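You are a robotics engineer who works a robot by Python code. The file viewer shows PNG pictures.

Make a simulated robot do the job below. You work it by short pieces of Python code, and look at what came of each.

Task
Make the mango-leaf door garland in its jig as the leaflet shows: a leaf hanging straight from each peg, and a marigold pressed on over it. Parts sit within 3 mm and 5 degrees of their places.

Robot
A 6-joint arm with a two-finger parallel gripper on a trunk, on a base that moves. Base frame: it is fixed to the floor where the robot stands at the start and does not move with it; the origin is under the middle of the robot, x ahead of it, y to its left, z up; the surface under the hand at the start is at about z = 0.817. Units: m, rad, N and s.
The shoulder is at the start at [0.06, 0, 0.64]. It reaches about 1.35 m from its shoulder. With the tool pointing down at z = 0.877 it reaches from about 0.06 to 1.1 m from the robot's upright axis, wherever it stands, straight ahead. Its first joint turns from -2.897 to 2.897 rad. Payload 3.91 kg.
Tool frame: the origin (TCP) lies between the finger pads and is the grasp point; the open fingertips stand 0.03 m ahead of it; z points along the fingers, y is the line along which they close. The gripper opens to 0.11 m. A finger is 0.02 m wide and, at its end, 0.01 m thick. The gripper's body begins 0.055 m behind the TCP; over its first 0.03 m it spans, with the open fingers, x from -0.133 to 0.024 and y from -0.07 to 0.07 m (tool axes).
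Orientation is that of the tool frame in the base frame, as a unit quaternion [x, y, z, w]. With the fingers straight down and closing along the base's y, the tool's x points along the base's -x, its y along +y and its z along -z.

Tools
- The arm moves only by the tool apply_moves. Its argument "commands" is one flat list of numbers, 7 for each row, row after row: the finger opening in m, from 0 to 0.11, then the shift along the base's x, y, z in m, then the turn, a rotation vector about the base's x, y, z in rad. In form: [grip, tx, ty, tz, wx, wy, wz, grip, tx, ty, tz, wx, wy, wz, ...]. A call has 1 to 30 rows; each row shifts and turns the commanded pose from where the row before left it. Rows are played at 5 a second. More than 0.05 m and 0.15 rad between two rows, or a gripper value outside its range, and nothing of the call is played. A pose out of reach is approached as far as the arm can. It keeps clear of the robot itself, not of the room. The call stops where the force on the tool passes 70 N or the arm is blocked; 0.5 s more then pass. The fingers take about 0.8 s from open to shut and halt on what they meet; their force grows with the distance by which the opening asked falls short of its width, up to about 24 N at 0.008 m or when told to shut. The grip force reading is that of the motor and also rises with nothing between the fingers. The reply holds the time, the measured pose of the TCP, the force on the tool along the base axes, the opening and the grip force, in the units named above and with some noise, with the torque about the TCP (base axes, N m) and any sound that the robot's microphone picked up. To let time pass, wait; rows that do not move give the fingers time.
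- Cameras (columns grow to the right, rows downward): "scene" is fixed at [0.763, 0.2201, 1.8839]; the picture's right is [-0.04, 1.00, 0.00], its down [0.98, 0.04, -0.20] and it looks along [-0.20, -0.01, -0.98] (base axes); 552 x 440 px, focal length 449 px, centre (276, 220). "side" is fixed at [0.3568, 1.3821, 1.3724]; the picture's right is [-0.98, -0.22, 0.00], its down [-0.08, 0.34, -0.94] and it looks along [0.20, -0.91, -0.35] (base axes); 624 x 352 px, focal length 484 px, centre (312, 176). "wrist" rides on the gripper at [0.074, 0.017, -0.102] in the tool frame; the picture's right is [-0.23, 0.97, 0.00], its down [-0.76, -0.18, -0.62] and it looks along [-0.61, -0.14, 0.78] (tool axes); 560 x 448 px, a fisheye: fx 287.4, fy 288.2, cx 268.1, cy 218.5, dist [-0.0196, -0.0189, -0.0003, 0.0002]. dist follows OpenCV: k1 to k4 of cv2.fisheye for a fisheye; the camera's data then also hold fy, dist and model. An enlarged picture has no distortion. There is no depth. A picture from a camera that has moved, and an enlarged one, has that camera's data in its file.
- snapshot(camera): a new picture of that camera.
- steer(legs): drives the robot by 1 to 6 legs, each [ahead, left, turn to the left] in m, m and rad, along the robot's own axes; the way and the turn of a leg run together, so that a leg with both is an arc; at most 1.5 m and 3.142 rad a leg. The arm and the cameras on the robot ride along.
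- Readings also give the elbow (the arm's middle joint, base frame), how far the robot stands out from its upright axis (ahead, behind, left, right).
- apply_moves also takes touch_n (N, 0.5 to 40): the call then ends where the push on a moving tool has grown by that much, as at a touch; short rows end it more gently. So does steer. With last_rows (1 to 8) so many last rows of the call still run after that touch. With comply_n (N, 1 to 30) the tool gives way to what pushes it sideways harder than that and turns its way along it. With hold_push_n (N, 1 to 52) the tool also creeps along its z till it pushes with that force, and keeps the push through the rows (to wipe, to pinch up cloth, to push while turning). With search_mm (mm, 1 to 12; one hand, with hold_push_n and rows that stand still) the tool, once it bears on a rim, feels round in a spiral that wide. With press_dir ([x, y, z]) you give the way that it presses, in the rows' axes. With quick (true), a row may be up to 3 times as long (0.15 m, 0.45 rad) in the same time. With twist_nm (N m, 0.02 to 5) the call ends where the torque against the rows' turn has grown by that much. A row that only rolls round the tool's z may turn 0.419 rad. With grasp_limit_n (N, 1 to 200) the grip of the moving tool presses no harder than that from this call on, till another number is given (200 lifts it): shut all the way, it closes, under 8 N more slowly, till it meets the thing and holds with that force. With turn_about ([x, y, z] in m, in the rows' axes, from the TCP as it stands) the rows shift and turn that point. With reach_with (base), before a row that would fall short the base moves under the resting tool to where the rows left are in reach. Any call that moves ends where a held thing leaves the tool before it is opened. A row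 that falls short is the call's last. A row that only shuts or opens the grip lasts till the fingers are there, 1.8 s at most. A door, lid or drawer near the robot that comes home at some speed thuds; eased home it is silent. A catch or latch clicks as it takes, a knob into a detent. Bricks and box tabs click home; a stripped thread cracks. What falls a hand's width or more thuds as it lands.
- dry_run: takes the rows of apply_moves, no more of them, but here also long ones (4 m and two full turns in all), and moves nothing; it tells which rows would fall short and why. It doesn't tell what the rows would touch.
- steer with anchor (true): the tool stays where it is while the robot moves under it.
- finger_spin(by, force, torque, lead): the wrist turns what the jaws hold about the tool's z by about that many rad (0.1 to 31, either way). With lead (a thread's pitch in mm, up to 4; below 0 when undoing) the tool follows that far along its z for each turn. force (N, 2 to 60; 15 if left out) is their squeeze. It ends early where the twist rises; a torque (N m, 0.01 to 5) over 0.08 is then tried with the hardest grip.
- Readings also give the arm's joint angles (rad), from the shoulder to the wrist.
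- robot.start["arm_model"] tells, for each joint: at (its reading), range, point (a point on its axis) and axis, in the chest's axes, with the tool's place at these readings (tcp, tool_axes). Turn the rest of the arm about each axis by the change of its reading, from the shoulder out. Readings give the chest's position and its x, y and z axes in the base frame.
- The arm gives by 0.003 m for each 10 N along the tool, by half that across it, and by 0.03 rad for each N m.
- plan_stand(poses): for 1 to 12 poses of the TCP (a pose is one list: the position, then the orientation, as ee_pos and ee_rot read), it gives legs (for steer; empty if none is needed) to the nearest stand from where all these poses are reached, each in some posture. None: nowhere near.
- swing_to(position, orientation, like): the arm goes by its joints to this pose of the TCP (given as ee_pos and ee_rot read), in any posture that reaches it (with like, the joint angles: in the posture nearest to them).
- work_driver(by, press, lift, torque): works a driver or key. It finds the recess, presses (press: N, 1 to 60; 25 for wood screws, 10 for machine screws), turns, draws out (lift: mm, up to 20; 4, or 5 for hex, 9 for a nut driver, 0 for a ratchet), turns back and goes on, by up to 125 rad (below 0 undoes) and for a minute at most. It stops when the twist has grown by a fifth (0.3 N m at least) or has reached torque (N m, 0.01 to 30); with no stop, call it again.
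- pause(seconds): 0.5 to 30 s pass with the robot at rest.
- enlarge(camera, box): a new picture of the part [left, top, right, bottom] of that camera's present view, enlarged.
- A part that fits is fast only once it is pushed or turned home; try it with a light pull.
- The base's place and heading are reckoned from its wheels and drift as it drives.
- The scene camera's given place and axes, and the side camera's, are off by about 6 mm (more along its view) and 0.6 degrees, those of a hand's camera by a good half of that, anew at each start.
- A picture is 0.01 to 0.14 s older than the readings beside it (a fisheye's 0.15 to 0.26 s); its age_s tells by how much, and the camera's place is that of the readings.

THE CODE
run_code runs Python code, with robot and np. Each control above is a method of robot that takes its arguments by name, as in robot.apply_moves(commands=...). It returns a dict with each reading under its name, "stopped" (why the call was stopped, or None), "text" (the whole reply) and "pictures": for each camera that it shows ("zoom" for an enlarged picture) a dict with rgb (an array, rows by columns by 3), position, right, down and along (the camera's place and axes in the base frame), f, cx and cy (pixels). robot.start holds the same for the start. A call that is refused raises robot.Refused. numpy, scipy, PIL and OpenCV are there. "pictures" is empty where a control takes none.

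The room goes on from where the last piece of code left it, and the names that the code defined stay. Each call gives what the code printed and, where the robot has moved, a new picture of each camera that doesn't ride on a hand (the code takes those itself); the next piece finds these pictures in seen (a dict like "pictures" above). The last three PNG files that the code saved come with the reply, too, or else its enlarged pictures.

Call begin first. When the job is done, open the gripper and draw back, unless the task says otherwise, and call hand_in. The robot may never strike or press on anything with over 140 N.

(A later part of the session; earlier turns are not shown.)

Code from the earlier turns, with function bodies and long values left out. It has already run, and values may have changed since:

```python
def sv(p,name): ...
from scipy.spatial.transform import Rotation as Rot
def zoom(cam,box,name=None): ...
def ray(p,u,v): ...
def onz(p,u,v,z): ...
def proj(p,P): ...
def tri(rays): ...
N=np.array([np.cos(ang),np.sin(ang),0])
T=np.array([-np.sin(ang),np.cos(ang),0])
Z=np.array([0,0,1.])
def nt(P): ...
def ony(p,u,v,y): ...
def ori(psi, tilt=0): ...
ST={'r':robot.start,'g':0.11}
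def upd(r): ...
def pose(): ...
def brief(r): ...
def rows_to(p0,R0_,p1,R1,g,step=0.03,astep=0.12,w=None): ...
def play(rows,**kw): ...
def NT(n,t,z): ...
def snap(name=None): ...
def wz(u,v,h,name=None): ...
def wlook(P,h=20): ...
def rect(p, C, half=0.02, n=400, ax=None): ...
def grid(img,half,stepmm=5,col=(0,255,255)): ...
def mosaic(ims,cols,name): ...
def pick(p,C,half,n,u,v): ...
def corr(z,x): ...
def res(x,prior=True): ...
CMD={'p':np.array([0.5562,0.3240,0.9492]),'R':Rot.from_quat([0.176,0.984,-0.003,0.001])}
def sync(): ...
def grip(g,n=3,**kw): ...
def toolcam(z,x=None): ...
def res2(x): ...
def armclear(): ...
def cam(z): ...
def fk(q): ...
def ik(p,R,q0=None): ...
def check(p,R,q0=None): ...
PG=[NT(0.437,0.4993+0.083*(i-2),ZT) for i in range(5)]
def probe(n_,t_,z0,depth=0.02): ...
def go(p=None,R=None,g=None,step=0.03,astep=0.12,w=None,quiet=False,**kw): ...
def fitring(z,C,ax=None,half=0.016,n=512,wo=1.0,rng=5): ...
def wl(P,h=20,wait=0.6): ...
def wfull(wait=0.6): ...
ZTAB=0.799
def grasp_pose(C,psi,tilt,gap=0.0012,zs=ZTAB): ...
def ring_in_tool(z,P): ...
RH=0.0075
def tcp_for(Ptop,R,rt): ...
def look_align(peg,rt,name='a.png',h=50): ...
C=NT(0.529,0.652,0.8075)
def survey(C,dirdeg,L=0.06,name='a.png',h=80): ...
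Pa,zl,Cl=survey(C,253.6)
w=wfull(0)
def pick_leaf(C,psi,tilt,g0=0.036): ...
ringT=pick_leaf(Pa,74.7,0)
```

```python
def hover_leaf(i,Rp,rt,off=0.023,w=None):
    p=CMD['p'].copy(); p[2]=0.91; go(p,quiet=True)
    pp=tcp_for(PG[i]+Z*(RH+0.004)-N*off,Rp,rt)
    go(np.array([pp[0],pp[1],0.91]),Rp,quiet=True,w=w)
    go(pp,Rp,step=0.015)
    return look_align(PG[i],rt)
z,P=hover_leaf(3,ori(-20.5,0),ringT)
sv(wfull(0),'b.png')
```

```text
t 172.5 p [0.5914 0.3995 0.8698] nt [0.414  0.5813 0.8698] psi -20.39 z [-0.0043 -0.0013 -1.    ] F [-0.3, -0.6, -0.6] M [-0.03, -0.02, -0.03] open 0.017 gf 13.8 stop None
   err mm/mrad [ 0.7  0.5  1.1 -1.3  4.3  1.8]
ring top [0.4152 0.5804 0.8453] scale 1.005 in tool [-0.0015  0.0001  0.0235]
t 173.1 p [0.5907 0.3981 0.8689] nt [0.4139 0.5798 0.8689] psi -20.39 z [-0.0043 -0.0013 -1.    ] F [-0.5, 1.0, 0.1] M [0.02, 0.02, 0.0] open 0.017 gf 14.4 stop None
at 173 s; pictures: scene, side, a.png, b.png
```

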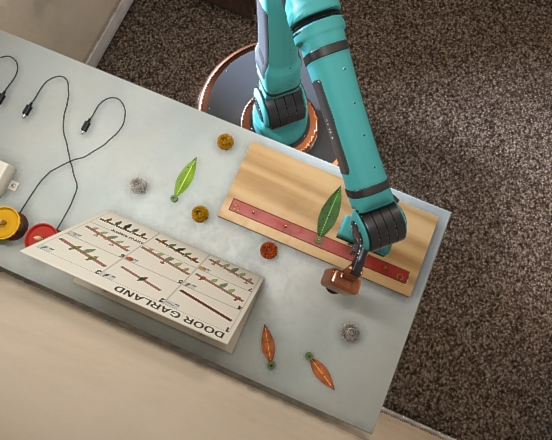

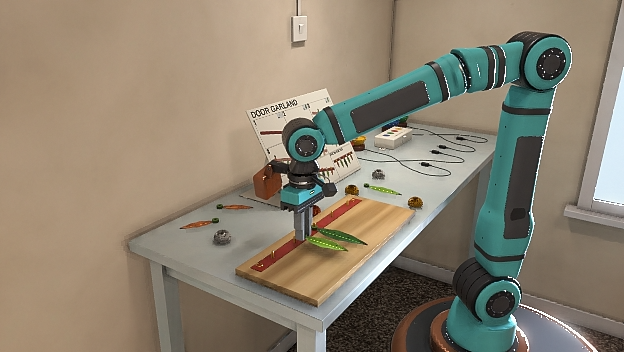

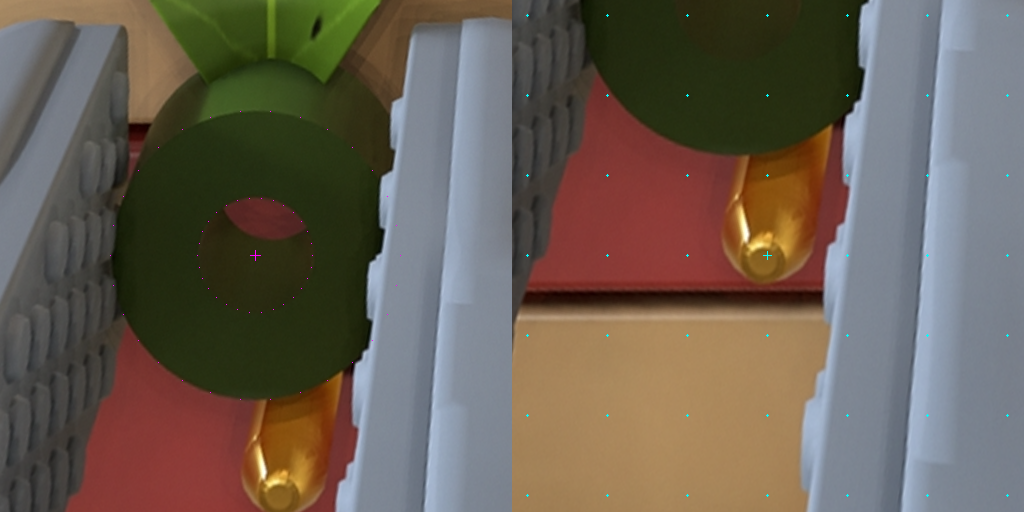

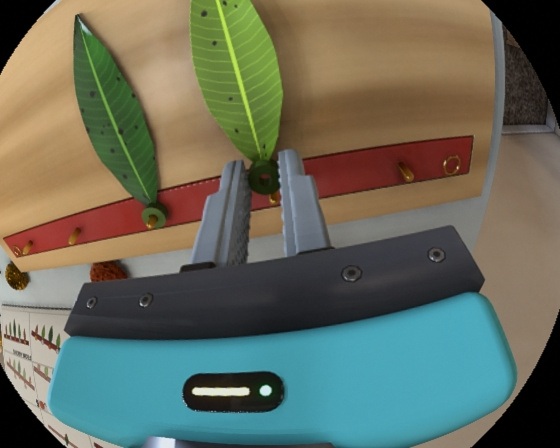

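```python
def seat_leaf(i,z,P,uv,rt):
    pk=pick(z,PG[i],0.016,512,*uv); d=pk-P; d[2]=0; print('shift',nt(d))
    go(CMD['p']+d,step=0.01,quiet=True)
    r=go(CMD['p']-Z*0.010,step=0.001,touch_n=3)
    if not r['stopped']:
        r=go(CMD['p']-Z*0.016,step=0.001,touch_n=3)
    return look_align(PG[i],rt,h=35)
z,P=seat_leaf(3,z,P,(251,260),ringT)
```

```text
shift [ 0.0232 -0.      0.    ]
t 176.6 p [0.6127 0.3908 0.8595] nt [0.437  0.5806 0.8595] psi -20.39 z [-0.0043 -0.0013 -1.    ] F [-0.5, 0.3, -0.7] M [-0.01, 0.01, -0.04] open 0.017 gf 14.1 stop None
   err mm/mrad [ 0.4 -0.   0.8 -1.3  4.3  1.8]
STOP stopped in row 15: the force on the tool changed by as much as was asked; the commanded pose now lies on the row's line, as far along as the tool got
t 180.1 p [0.6132 0.3905 0.8475] nt [0.4376 0.5805 0.8475] psi -20.39 z [-0.0043 -0.0013 -1.    ] F [0.2, -0.7, 0.5] M [0.0, 0.02, 0.03] open 0.017 gf 14.4 stop stopped in row 15: the force on the tool changed by as much as was asked; the commanded pose now lies on the row's line, as far along as the tool got
ring top [0.4389 0.5803 0.824 ] scale 0.999 in tool [-0.0015 -0.      0.0235]
t 180.7 p [0.6132 0.3905 0.8475] nt [0.4376 0.5805 0.8475] psi -20.39 z [-0.0043 -0.0013 -1.    ] F [0.4, -0.3, 1.7] M [-0.02, 0.01, -0.01] open 0.017 gf 13.9 stop None
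at 181 s; pictures: scene, side, a.png
```

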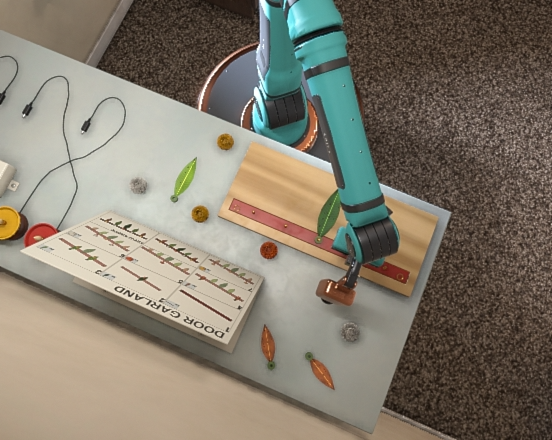

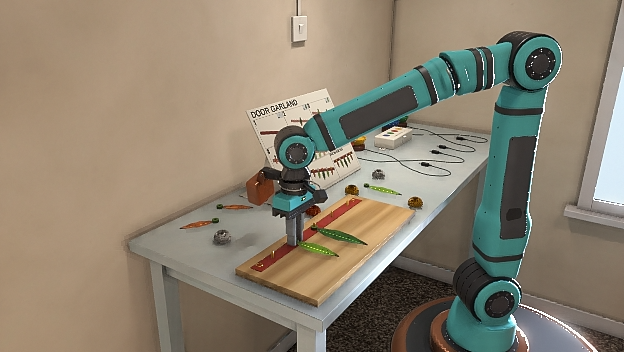

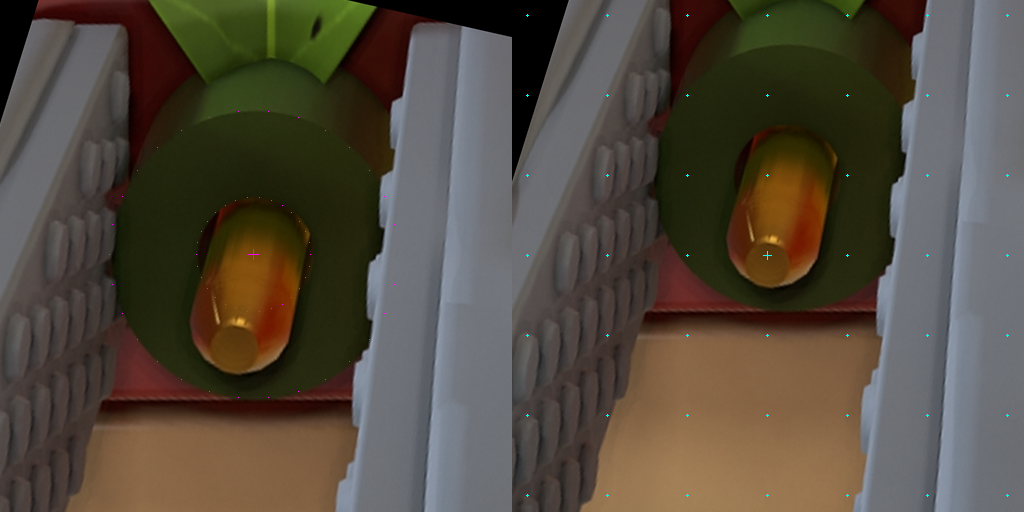

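```python
def release_leaf(i,psi):
    grip(0.034,4)
    go(CMD['p']+Z*0.03,step=0.01,quiet=True)
    go(NT(0.39 if psi>90 else 0.38,PG[i]@T,0.95),ori(psi,10 if psi>90 else 0),g=0.08,quiet=True)
    zl=wl(PG[i]-N*0.06-Z*0.015,90)
    Cl=PG[i]-N*0.06; Cl[2]=0.820
    mosaic([grid(rect(zl,Cl,0.08,640),0.08,10)],1,'a.png')
release_leaf(3,-20.5)
for tl in (0,-15,-20):
    check(*grasp_pose(NT(0.476,0.131,0.8075),-22.3,tl))
```

```text
t 181.9 p [0.6131 0.3909 0.8473] nt [0.4374 0.5809 0.8473] psi -20.39 z [-0.0063 -0.0009 -1.    ] F [0.2, 0.1, -0.3] M [-0.01, 0.01, 0.01] open 0.034 gf 0.1 stop None
q [ 0.61 -0.22  0.    2.23 -0.    1.13 -0.22] upper arm axis-table 0.179 forearm axis-leaflet 0.099 wrist n 0.476 hand max n 0.612 min z 0.880 hand-leaflet 0.008
q [ 0.64 -0.32 -0.    2.32  0.08  0.89 -0.3 ] upper arm axis-table 0.179 forearm axis-leaflet 0.105 wrist n 0.417 hand max n 0.589 min z 0.874 hand-leaflet 0.039
q [ 0.66 -0.35  0.    2.36  0.13  0.8  -0.34] upper arm axis-table 0.179 forearm axis-leaflet 0.107 wrist n 0.398 hand max n 0.579 min z 0.871 hand-leaflet 0.052
at 185 s; pictures: scene, side, a.png
```

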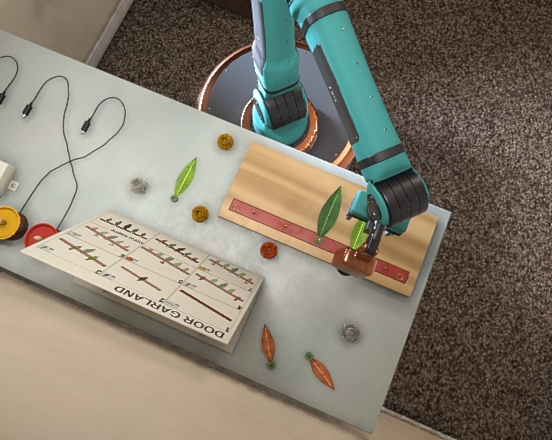

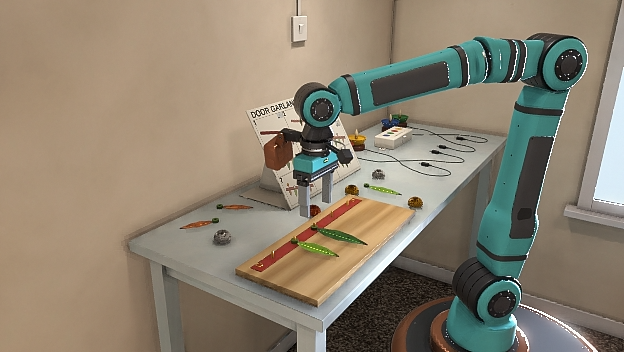

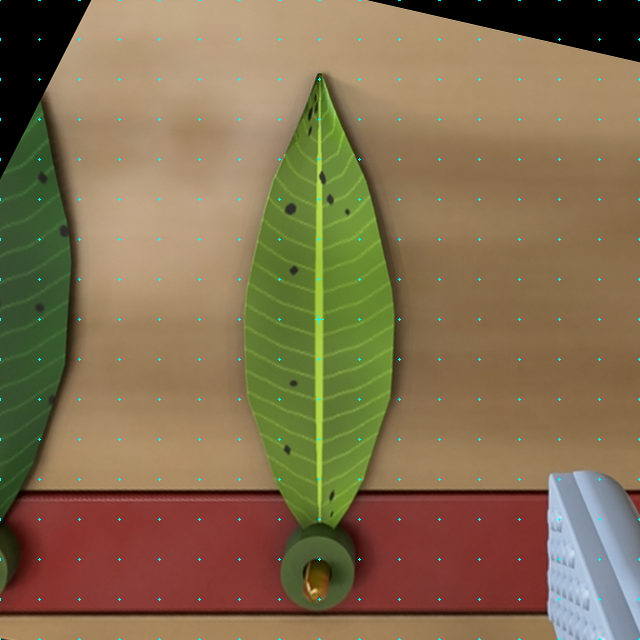

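```python
C=NT(0.477,0.132,0.8075)
go(NT(0.43,0.35,0.95),ori(-22.3,-8),quiet=True)
go(NT(0.44,0.132,0.93),ori(-22.3,-15))
Pa,zl,Cl=survey(C,157.7)
w=wfull(0); sv(w,'b.png')
```

```text
t 189.9 p [ 0.4596 -0.0305  0.9292] nt [0.4412 0.1324 0.9292] psi -22.21 z [ 0.2323 -0.0942 -0.9681] F [-0.7, -0.5, 0.0] M [-0.01, -0.02, 0.0] open 0.0801 gf 0.1 stop None
   err mm/mrad [ 1.2 -0.  -0.8  3.8  7.5  1.6]
ring [0.4795 0.1274 0.8075] scale 1.004
at 191 s; pictures: scene, side, a.png, b.png
```

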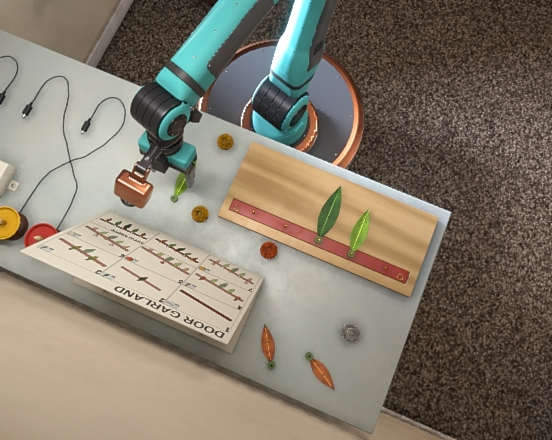

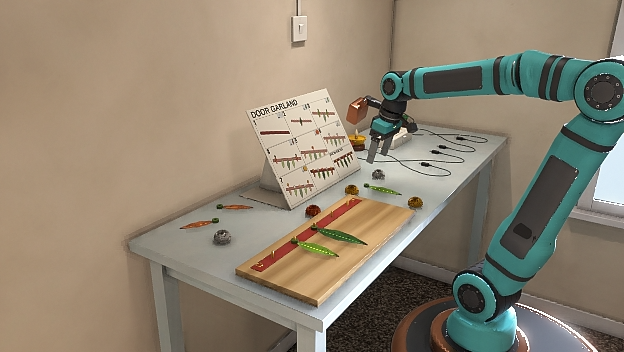

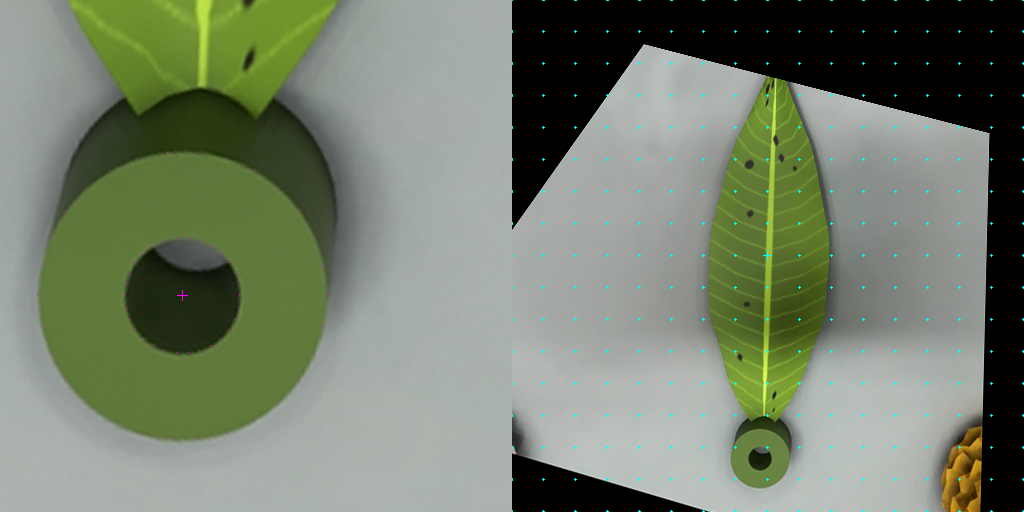

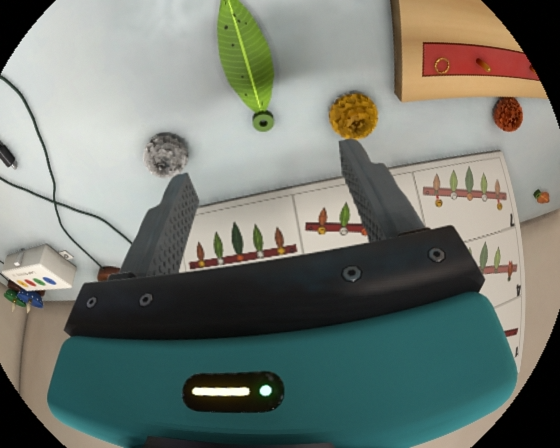

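```python
ringT=pick_leaf(Pa,-22.45,-15)
import shutil; shutil.copy('a.png','b.png')
go(CMD['p']+Z*0.04-N*0.03,quiet=True)
z,P=hover_leaf(1,ori(-20.5,-15),ringT,off=0.026)
```

```text
t 193.8 p [ 0.4871 -0.0463  0.8428] nt [0.4725 0.1272 0.8428] psi -22.67 z [ 0.2314 -0.0969 -0.968 ] F [0.3, 0.0, 0.2] M [-0.03, -0.03, 0.04] open 0.0357 gf 0.1 stop None
ring [0.4791 0.127  0.8075] scale 0.999 correction [ 0.1902 -0.5738  0.    ] dz 0.7186964253111938
STOP stopped in row 15: the force on the tool changed by as much as was asked; the commanded pose now lies on the row's line, as far along as the tool got
t 197.9 p [ 0.4887 -0.0487  0.8316] nt [0.4748 0.1255 0.8316] psi -22.67 z [ 0.2314 -0.0969 -0.968 ] F [0.2, 0.2, 1.4] M [-0.03, 0.02, 0.0] open 0.0357 gf 0.2 stop stopped in row 15: the force on the tool changed by as much as was asked; the commanded pose now lies on the row's line, as far along as the tool got
t 200.7 p [ 0.4895 -0.0476  0.833 ] nt [0.4752 0.1268 0.833 ] psi -22.70 z [ 0.2306 -0.1008 -0.9678] F [0.2, -0.3, 0.1] M [-0.04, -0.01, 0.02] open 0.0173 gf 14.4 stop None
[0.4804 0.1268 0.8075] 0.9977675979872305 [0.001  0.0001 0.0254]
[0.4797 0.1268 0.8373] 1.0032054692447048 [0.001  0.0001 0.0254]
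t 203.7 p [ 0.4886 -0.0472  0.8622] nt [0.4742 0.1269 0.8622] psi -22.70 z [ 0.2306 -0.1008 -0.9678] F [0.3, 0.3, -0.7] M [0.0, -0.03, 0.0] open 0.0173 gf 14.0 stop None
t 208.8 p [0.5252 0.2411 0.8703] nt [0.4075 0.4098 0.8703] psi -20.61 z [ 0.2347 -0.095  -0.9674] F [0.1, -0.7, -0.9] M [-0.01, 0.02, -0.01] open 0.0173 gf 14.1 stop None
   err mm/mrad [ 0.6 -0.4  0.3 -4.   7.8 -1.9]
ring top [0.4127 0.4095 0.845 ] scale 1.000 in tool [0.0009 0.0001 0.0254]
t 209.4 p [0.5252 0.241  0.8703] nt [0.4075 0.4097 0.8703] psi -20.61 z [ 0.2347 -0.095  -0.9674] F [0.1, 0.3, -0.7] M [0.02, 0.0, -0.02] open 0.0173 gf 14.0 stop None
at 209 s; pictures: scene, side, b.png, a.png
```

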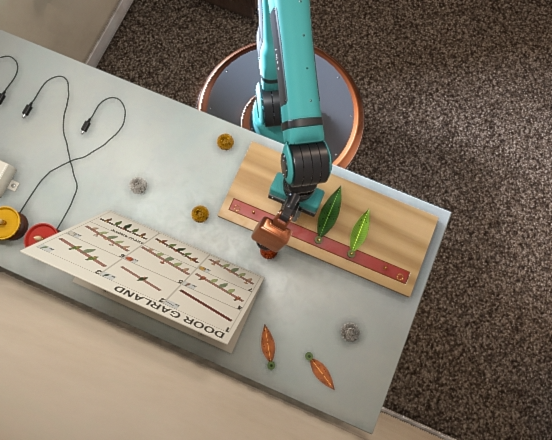

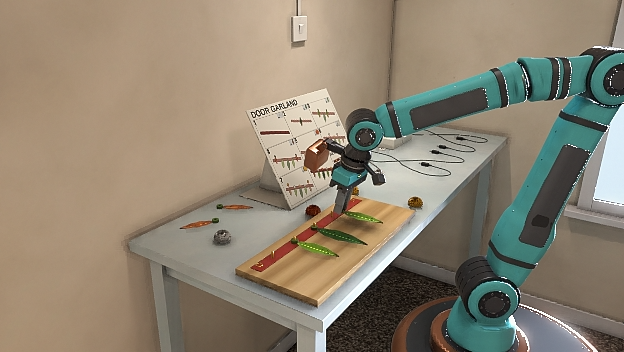

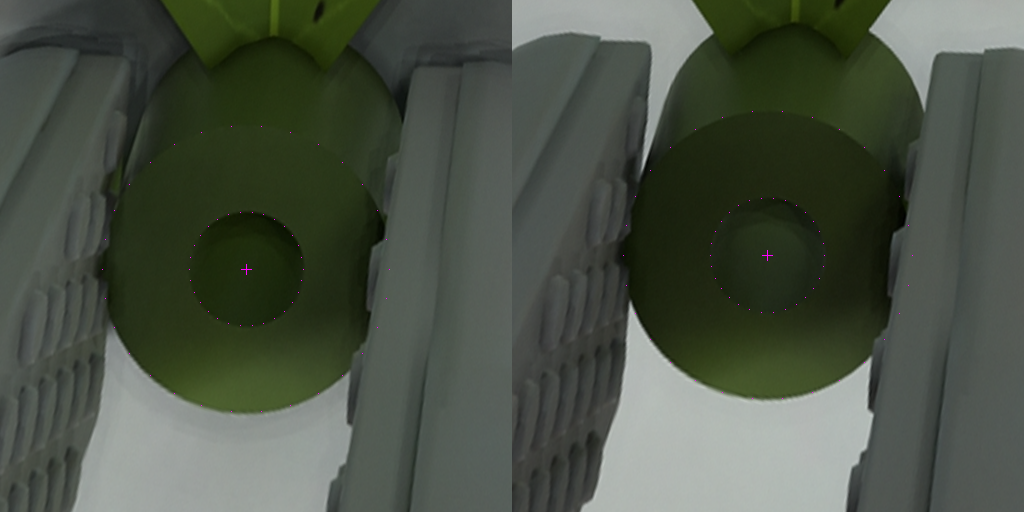

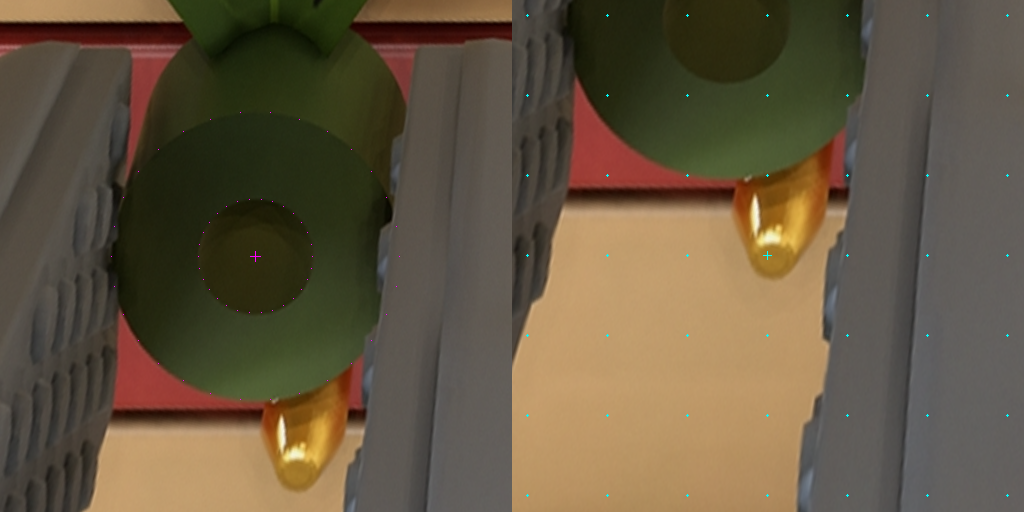

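```python
z,P=seat_leaf(1,z,P,(261,258),ringT)
```

```text
shift [0.0259 0.0009 0.    ]
t 213.1 p [0.5495 0.2325 0.8606] nt [0.4333 0.4102 0.8606] psi -20.61 z [ 0.2347 -0.095  -0.9674] F [0.0, -0.8, -0.5] M [0.01, -0.02, -0.01] open 0.0173 gf 14.3 stop None
   err mm/mrad [ 0.3 -0.8  0.6 -4.   7.8 -1.9]
STOP stopped in row 15: the force on the tool changed by as much as was asked; the commanded pose now lies on the row's line, as far along as the tool got
t 216.7 p [0.5478 0.2331 0.8495] nt [0.4315 0.4102 0.8495] psi -20.61 z [ 0.2347 -0.095  -0.9674] F [0.0, 0.1, -0.4] M [0.0, -0.03, 0.0] open 0.0173 gf 13.8 stop stopped in row 15: the force on the tool changed by as much as was asked; the commanded pose now lies on the row's line, as far along as the tool got
ring top [0.4377 0.4106 0.8242] scale 0.998 in tool [0.0009 0.0001 0.0254]
t 217.3 p [0.5479 0.2331 0.8495] nt [0.4316 0.4102 0.8495] psi -20.61 z [ 0.2347 -0.095  -0.9674] F [0.4, 0.1, 0.3] M [0.0, 0.0, 0.03] open 0.0173 gf 14.3 stop None
at 217 s; pictures: scene, side, a.png
```

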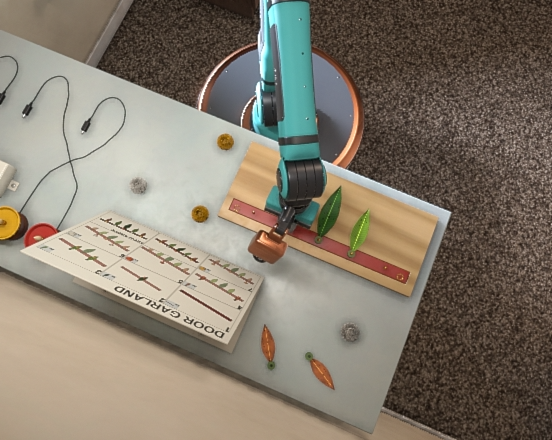

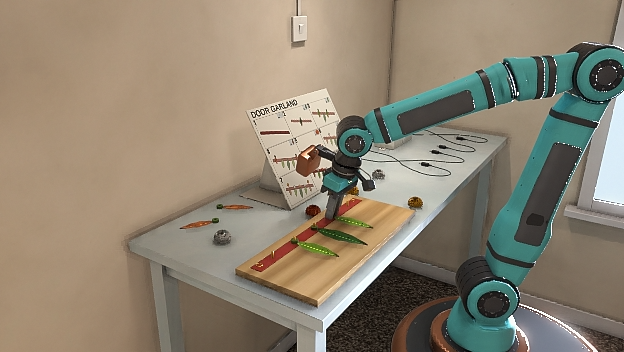

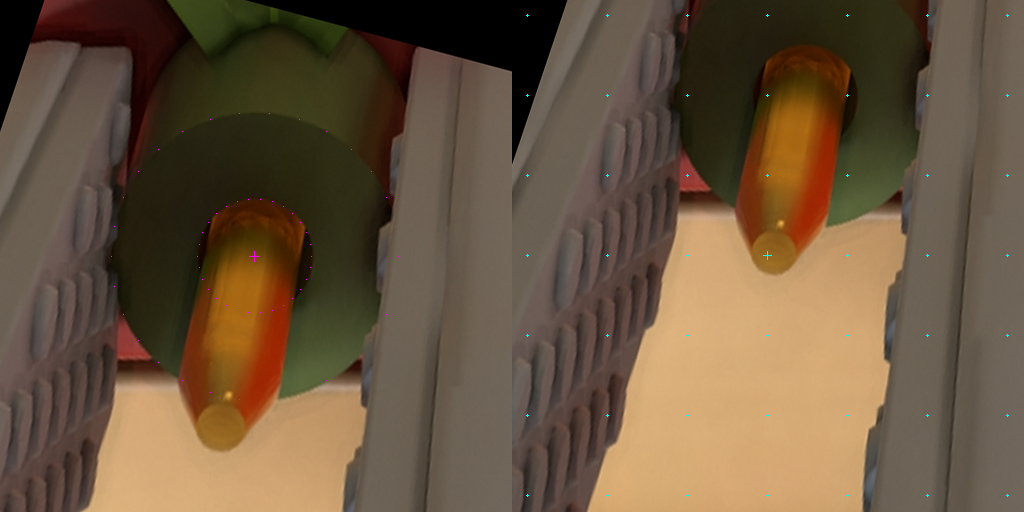

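```python
release_leaf(1,-20.5)
for psi,tl in ((38.7,0),(38.7,-10),(45,-10),(50,0),(50,-10)):
    print(psi,tl,end=' '); check(*grasp_pose(NT(0.696,0.579,0.8075),psi,tl))
for psi,tl in ((165,20),(159.5,20),(150,20),(140,20),(120,20),(101,20),(101,10)):
    print(psi,tl,end=' '); check(*grasp_pose(NT(0.748,0.506,0.8075),psi,tl),q0=[-0.1,0.2,0,1.8,0,1,-2])
```

```text
t 218.4 p [0.5477 0.2331 0.8495] nt [0.4314 0.4101 0.8495] psi -20.61 z [ 0.2347 -0.095  -0.9674] F [-0.1, 0.5, -0.4] M [0.0, -0.02, 0.02] open 0.0342 gf 0.0 stop None
38.7 0 q [-0.13  0.26 -0.    1.7  -0.    1.18 -0.54] upper arm axis-table 0.123 forearm axis-leaflet 0.139 wrist n 0.696 hand max n 0.804 min z 0.880 hand-leaflet 0.066
38.7 -10 q [-0.1   0.21  0.    1.77  0.11  1.01 -0.62] upper arm axis-table 0.132 forearm axis-leaflet 0.118 wrist n 0.676 hand max n 0.796 min z 0.877 hand-leaflet 0.046
45 -10 q [-0.1   0.22  0.    1.77  0.13  1.03 -0.75] upper arm axis-table 0.131 forearm axis-leaflet 0.115 wrist n 0.680 hand max n 0.787 min z 0.877 hand-leaflet 0.038
50 0 q [-0.13  0.26  0.    1.7  -0.    1.18 -0.74] upper arm axis-table 0.123 forearm axis-leaflet 0.139 wrist n 0.696 hand max n 0.783 min z 0.880 hand-leaflet 0.059
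50 -10 q [-0.1   0.22  0.    1.76  0.14  1.04 -0.84] upper arm axis-table 0.131 forearm axis-leaflet 0.112 wrist n 0.683 hand max n 0.779 min z 0.877 hand-leaflet 0.036
165 20 q [-0.05  0.18 -0.    1.83 -0.14  0.8  -2.75] upper arm axis-table 0.137 forearm axis-leaflet 0.074 wrist n 0.670 hand max n 0.803 min z 0.833 hand-leaflet 0.025
159.5 20 q [-0.06  0.18 -0.    1.83 -0.19  0.82 -2.62] upper arm axis-table 0.137 forearm axis-leaflet 0.081 wrist n 0.670 hand max n 0.800 min z 0.833 hand-leaflet 0.037
150 20 q [-0.07  0.19 -0.    1.81 -0.26  0.86 -2.4 ] upper arm axis-table 0.135 forearm axis-leaflet 0.092 wrist n 0.671 hand max n 0.800 min z 0.833 hand-leaflet 0.036
140 20 q [-0.09  0.2   0.    1.8  -0.31  0.91 -2.19] upper arm axis-table 0.133 forearm axis-leaflet 0.103 wrist n 0.674 hand max n 0.799 min z 0.833 hand-leaflet 0.043
120 20 q [-0.11  0.24 -0.    1.75 -0.37  1.04 -1.81] upper arm axis-table 0.127 forearm axis-leaflet 0.121 wrist n 0.688 hand max n 0.791 min z 0.833 hand-leaflet 0.053
101 20 q [-0.12  0.28 -0.    1.69 -0.38  1.17 -1.49] upper arm axis-table 0.120 forearm axis-leaflet 0.128 wrist n 0.707 hand max n 0.806 min z 0.833 hand-leaflet 0.058
101 10 q [-0.07  0.28  0.    1.67 -0.19  1.17 -1.62] upper arm axis-table 0.118 forearm axis-leaflet 0.096 wrist n 0.728 hand max n 0.814 min z 0.857 hand-leaflet 0.056
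at 222 s; pictures: scene, side, a.png
```

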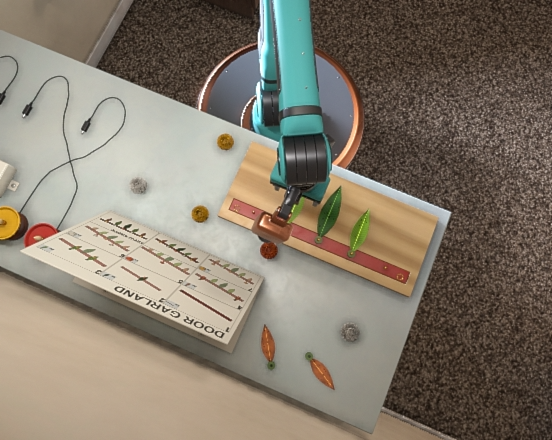

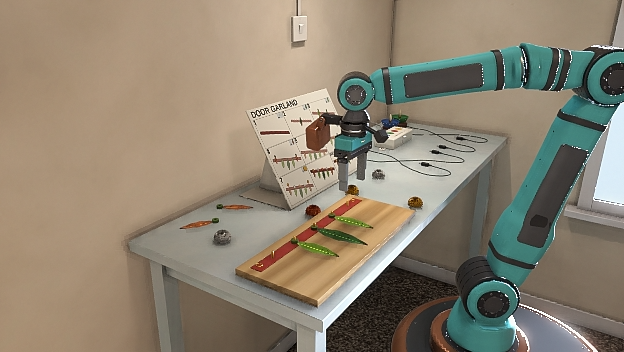

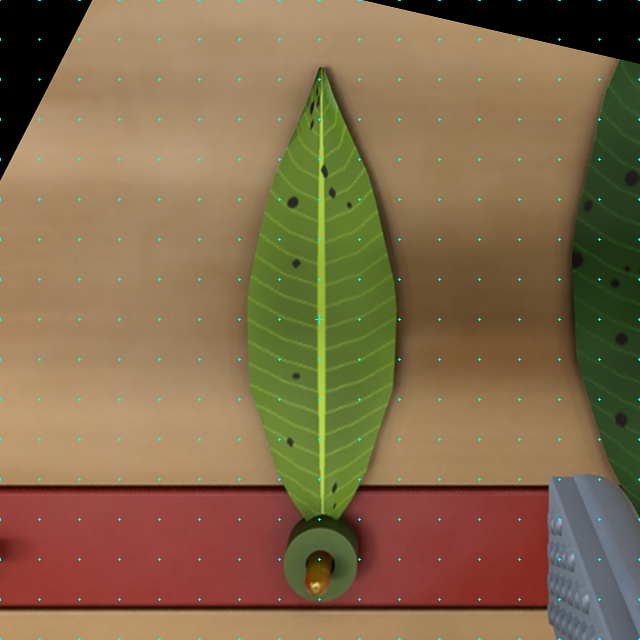

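```python
go(NT(0.45,0.58,0.95),ori(50),quiet=True)
go(NT(0.66,0.60,0.93),ori(55))
C=NT(0.696,0.579,0.8075)
Pa,zl,Cl=survey(C,38.7,L=0.04)
w=wfull(0); sv(w,'b.png')
mosaic([grid(rect(w,NT(0.72,0.54,0.80),0.14,700),0.14,10)],1,'c.png')
```

```text
t 226.9 p [0.8288 0.33   0.9309] nt [0.6607 0.5994 0.9309] psi 54.92 z [-0.0045 -0.0001 -1.    ] F [0.3, -0.1, -0.5] M [0.0, -0.01, -0.02] open 0.0797 gf 0.1 stop None
   err mm/mrad [ 0.5 -0.9  0.9 -0.1  4.5 -1.3]
ring [0.6964 0.579  0.8075] scale 1.003
at 228 s; pictures: scene, side, a.png, b.png, c.png
```

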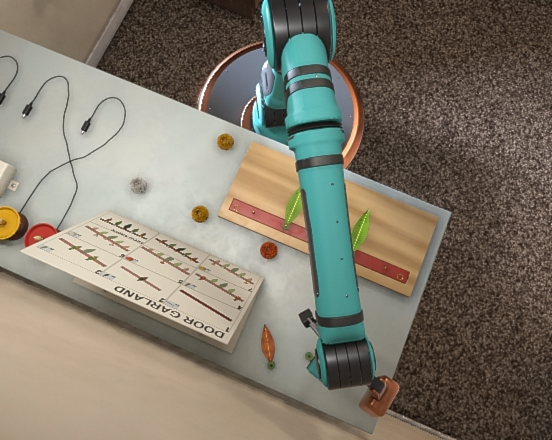

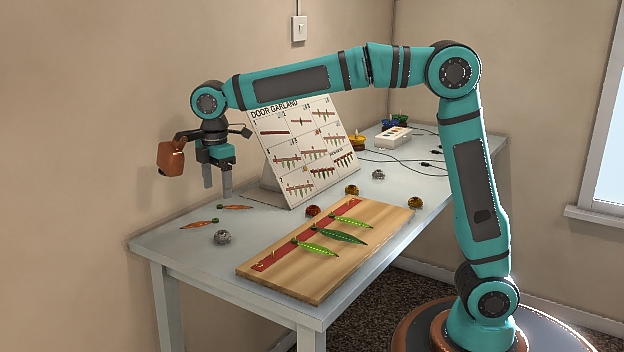

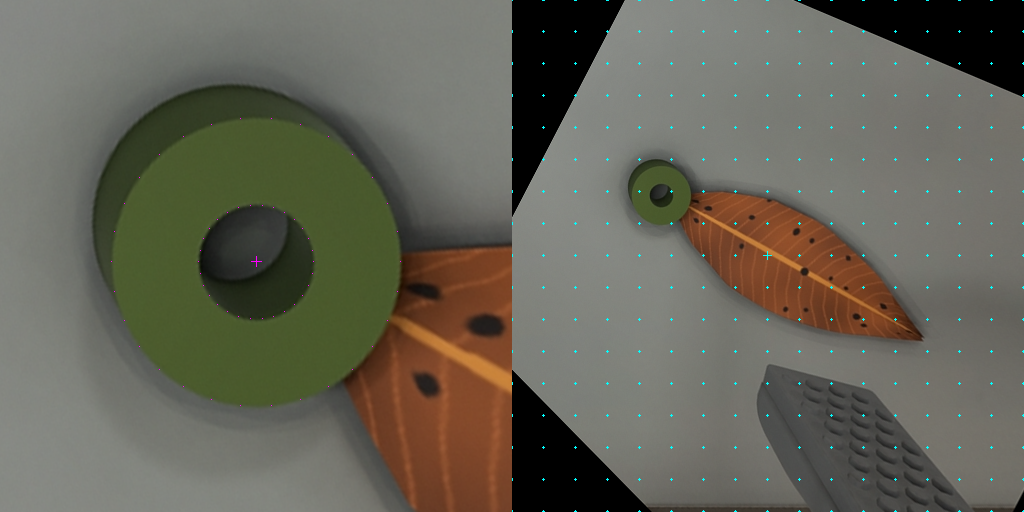

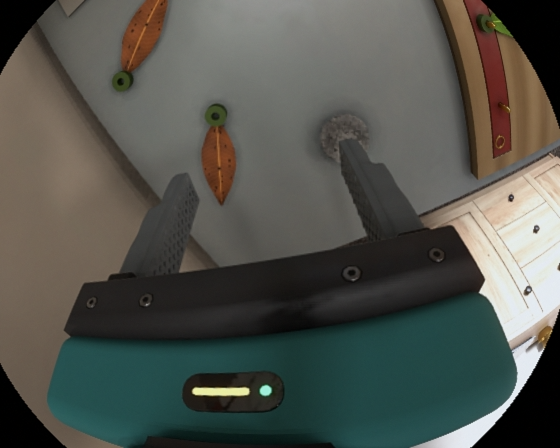

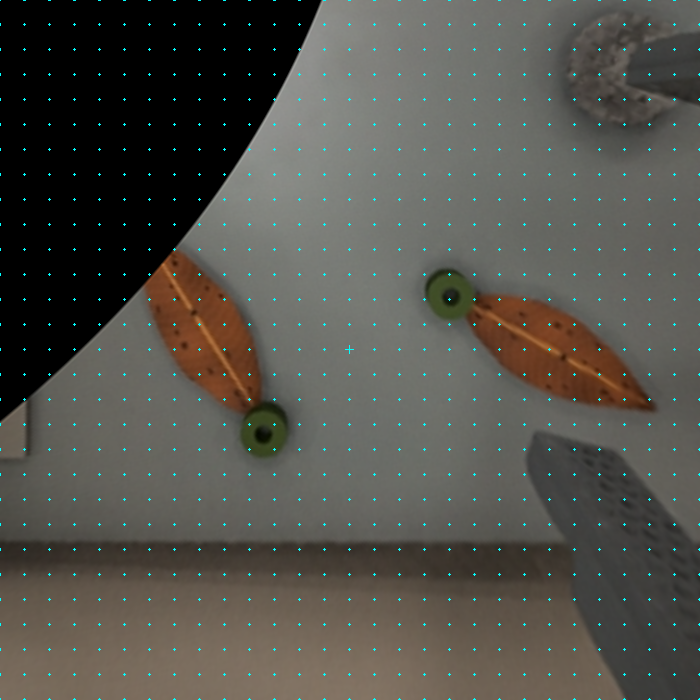

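```python
check(*grasp_pose(Pa,47,0))
ringT=pick_leaf(Pa,47,0)
shutil.copy('a.png','b.png')
go(NT(0.60,0.60,0.91),quiet=True)
z,P=hover_leaf(4,ori(166.5,0),ringT,off=0.018)
w=wfull(0); Cl=P-N*0.04; Cl[2]=P[2]-0.005
zl=wl(Cl,70,0); mosaic([grid(rect(zl,Cl,0.06,600),0.06,10)],1,'c.png')
```

```text
q [-0.13  0.26  0.    1.7  -0.    1.18 -0.69] upper arm axis-table 0.123 forearm axis-leaflet 0.139 wrist n 0.696 hand max n 0.790 min z 0.880 hand-leaflet 0.060
t 230.8 p [0.8555 0.2976 0.8417] nt [0.6971 0.5784 0.8417] psi 46.77 z [-0.0045  0.0002 -1.    ] F [0.5, -0.1, -0.3] M [0.02, 0.0, 0.0] open 0.036 gf 0.1 stop None
ring [0.6958 0.5787 0.8075] scale 1.002 correction [-1.1418  0.0828  0.    ] dz 0.6683192122786119
STOP stopped in row 15: the force on the tool changed by as much as was asked; the commanded pose now lies on the row's line, as far along as the tool got
t 235.2 p [0.8558 0.299  0.83  ] nt [0.6969 0.5798 0.83  ] psi 46.77 z [-0.0037 -0.0016 -1.    ] F [0.0, -1.6, 1.9] M [-0.04, 0.02, -0.02] open 0.0357 gf 0.4 stop stopped in row 15: the force on the tool changed by as much as was asked; the commanded pose now lies on the row's line, as far along as the tool got
t 237.6 p [0.8549 0.2978 0.8309] nt [0.6965 0.5783 0.8309] psi 46.92 z [-0.0045  0.0002 -1.    ] F [0.6, -0.1, -0.3] M [-0.01, 0.0, 0.04] open 0.0171 gf 13.1 stop None
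[0.6961 0.5792 0.8075] 1.004100016865674 [-0.0004  0.0001  0.0232]
[0.6959 0.5788 0.8373] 1.0010246873612987 [-0.0004  0.0001  0.0232]
t 240.9 p [0.8542 0.2974 0.8601] nt [0.696  0.5777 0.8601] psi 46.92 z [-0.0045  0.0002 -1.    ] F [0.1, -0.3, -0.5] M [0.04, 0.01, 0.01] open 0.0171 gf 13.4 stop None
t 248.9 p [0.627  0.4754 0.8699] nt [0.4208 0.6649 0.8699] psi 166.33 z [-0.0022 -0.0017 -1.    ] F [0.0, 0.8, -0.7] M [0.0, 0.0, 0.02] open 0.0171 gf 13.2 stop None
   err mm/mrad [-0.1 -0.9  1.5 -1.8  2.2 -2.9]
ring top [0.4201 0.6647 0.8451] scale 1.007 in tool [-0.0004  0.0001  0.0232]
t 249.5 p [0.627  0.475  0.8696] nt [0.4209 0.6645 0.8696] psi 166.33 z [-0.0022 -0.0017 -1.    ] F [-0.4, 0.6, -0.2] M [0.03, 0.01, 0.04] open 0.0171 gf 13.8 stop None
at 250 s; pictures: scene, side, b.png, a.png, c.png
```

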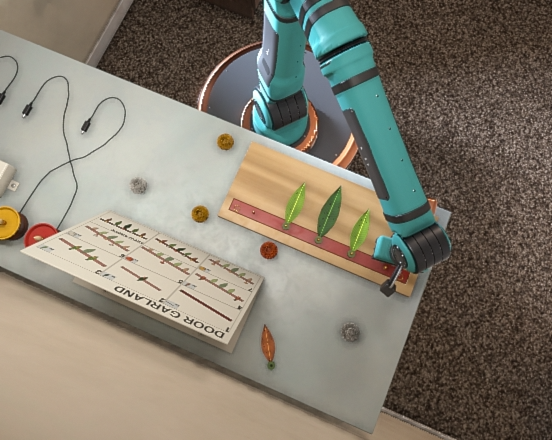

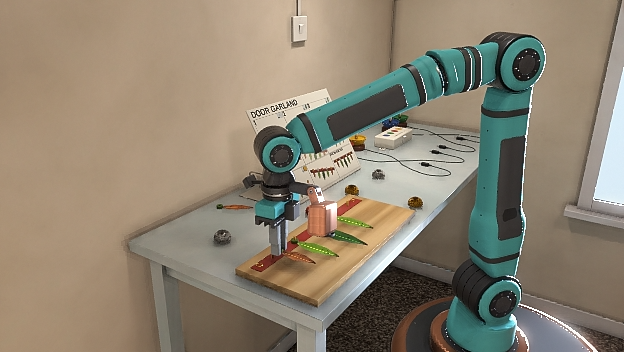

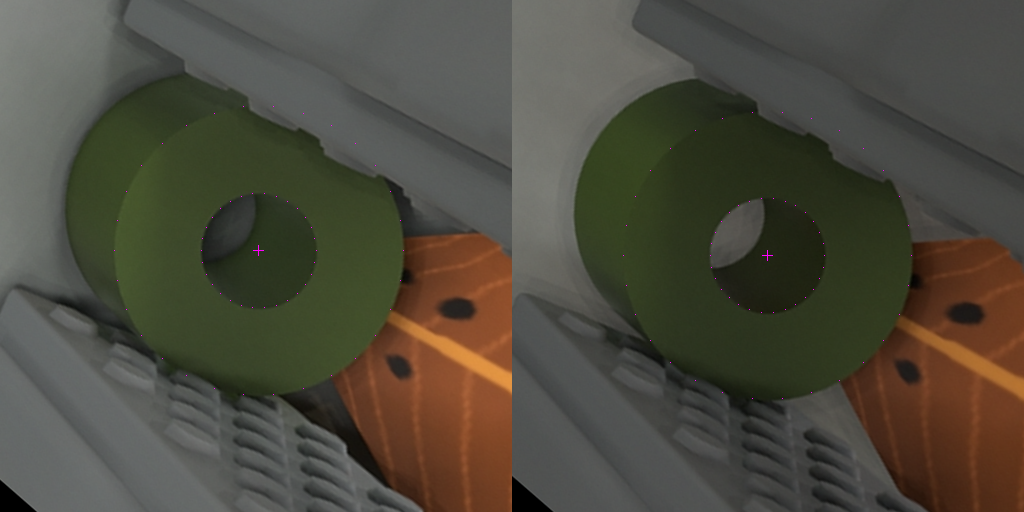

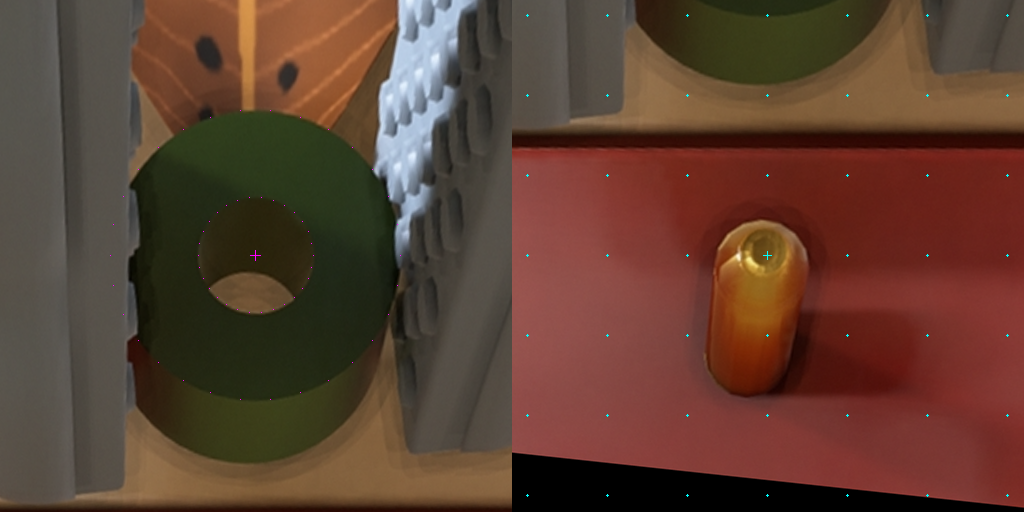

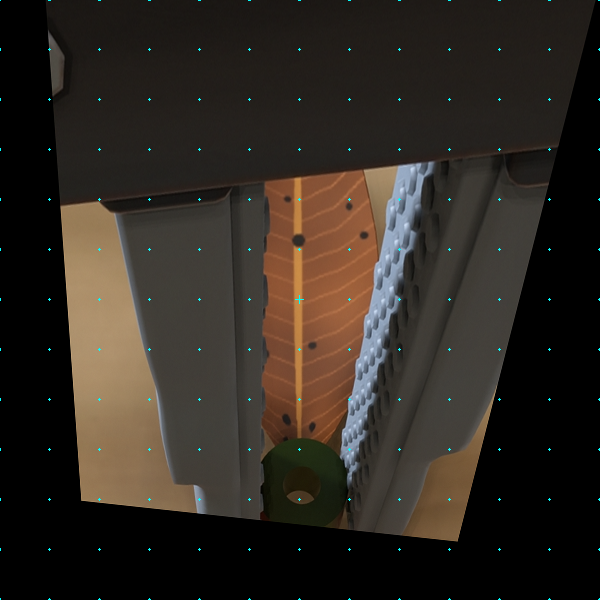

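```python
z,P=seat_leaf(4,z,P,(251,249),ringT)
shutil.copy('a.png','b.png')
if abs(ST['r']['ee_pos'][2]-0.8475)<0.002: release_leaf(4,159.5)
```

```text
shift [0.0177 0.0006 0.    ]
t 253.2 p [0.6429 0.4697 0.8584] nt [0.4377 0.6651 0.8584] psi 166.33 z [-0.0022 -0.0017 -1.    ] F [0.1, 0.2, -0.1] M [-0.01, -0.01, 0.01] open 0.0171 gf 13.1 stop None
   err mm/mrad [-1.  -0.9  0.  -1.8  2.2 -2.9]
STOP stopped in row 16: the force on the tool changed by as much as was asked; the commanded pose now lies on the row's line, as far along as the tool got
t 256.8 p [0.6424 0.47   0.8465] nt [0.4371 0.6652 0.8465] psi 166.33 z [-0.002   0.0002 -1.    ] F [-0.3, -0.3, 0.2] M [0.02, -0.02, 0.01] open 0.0171 gf 13.6 stop stopped in row 16: the force on the tool changed by as much as was asked; the commanded pose now lies on the row's line, as far along as the tool got
ring top [0.4378 0.6655 0.8235] scale 1.000 in tool [-0.0004 -0.      0.0232]
t 257.4 p [0.6423 0.47   0.8465] nt [0.437  0.6652 0.8465] psi 166.33 z [-0.0022 -0.0017 -1.    ] F [-0.1, 0.3, 1.8] M [0.04, -0.05, 0.0] open 0.0171 gf 13.1 stop None
t 258.6 p [0.643  0.4702 0.8473] nt [0.4376 0.6656 0.8473] psi 166.33 z [ 0.0037 -0.0025 -1.    ] F [-0.3, 0.6, 1.9] M [-0.06, 0.03, -0.02] open 0.0342 gf 0.0 stop None
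at 262 s; pictures: scene, side, b.png, a.png
```

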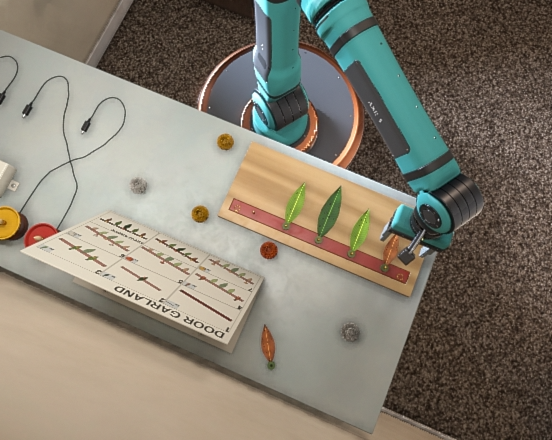

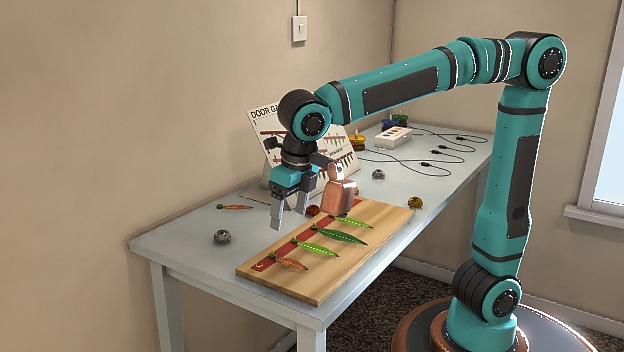

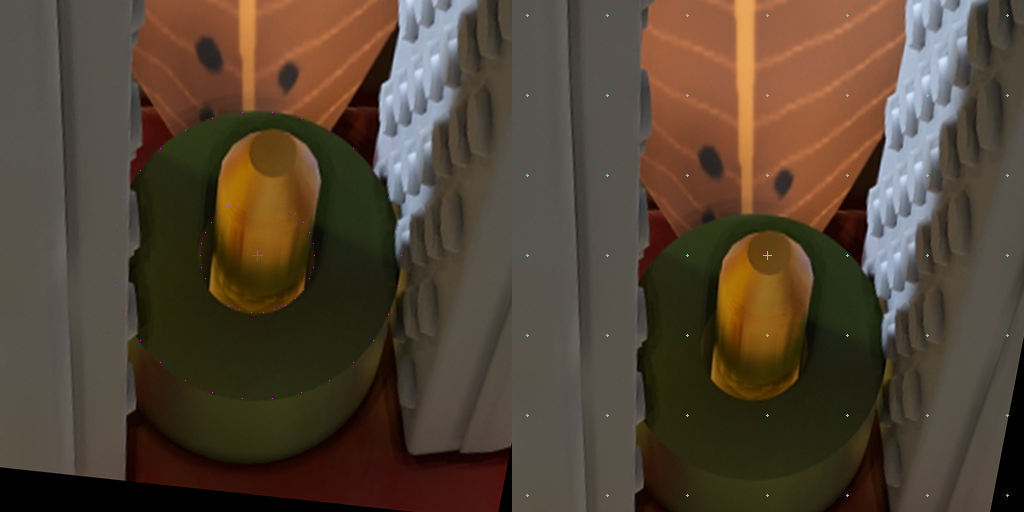

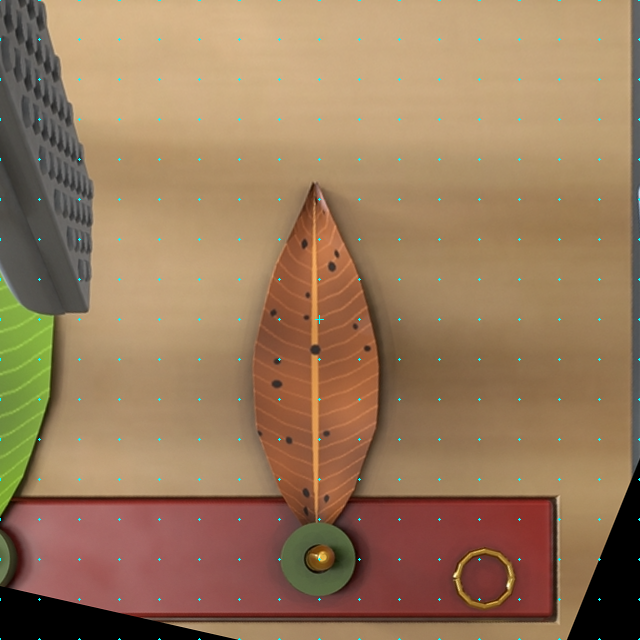

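```python
C=NT(0.749,0.507,0.8075)
def grasp_pose2(C,psi,tilt,xo,gap=0.0018,zs=ZTAB):
    R=ori(psi,tilt); a=np.radians(abs(tilt))
    p=np.array(C,float); p[2]=0.804
    zt=0.03+0.01*np.tan(a)+xo*np.tan(a)-(0.804-zs-gap)/np.cos(a)
    return p-R.apply([xo,0,zt]),R,zt
gp,gR,zt=grasp_pose2(C,157,23,-0.005); print(nt(gp),zt)
check(gp,gR); check(gp+Z*0.035,gR); check(gp+Z*0.06-N*0.03+T*0.02,gR)
go(NT(0.58,0.60,0.92),ori(157,23),g=0.05,quiet=True)
go(gp+Z*0.06-N*0.03+T*0.02,gR,step=0.01)
Pa,zl,Cl=survey(C,192.6,L=0.04)
zs=zoom('scene',[200,270,340,410],'b.png')
zs=zoom('side',[170,70,330,230],'c.png')
```

```text
[0.7424 0.5073 0.8323] 0.028646020873351073
q [-0.07  0.18 -0.    1.84 -0.25  0.78 -2.52] upper arm axis-table 0.138 forearm axis-leaflet 0.085 wrist n 0.662 hand max n 0.796 min z 0.826 hand-leaflet 0.036
q [-0.07  0.16 -0.    1.8  -0.24  0.84 -2.54] upper arm axis-table 0.141 forearm axis-leaflet 0.085 wrist n 0.662 hand max n 0.796 min z 0.861 hand-leaflet 0.023
q [-0.11  0.11  0.    1.8  -0.25  0.89 -2.5 ] upper arm axis-table 0.149 forearm axis-leaflet 0.104 wrist n 0.632 hand max n 0.766 min z 0.886 hand-leaflet 0.034
t 267.1 p [0.8521 0.2427 0.8946] nt [0.7131 0.5257 0.8946] psi 157.23 z [ 0.3602 -0.1467 -0.9213] F [0.3, 0.7, -0.2] M [0.01, 0.0, -0.03] open 0.0496 gf 0.0 stop None
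   err mm/mrad [ 0.1 -1.7  2.3  4.9  0.   4. ]
ring [0.7494 0.5071 0.8075] scale 0.997
at 268 s; pictures: scene, side, a.png, b.png, c.png
```

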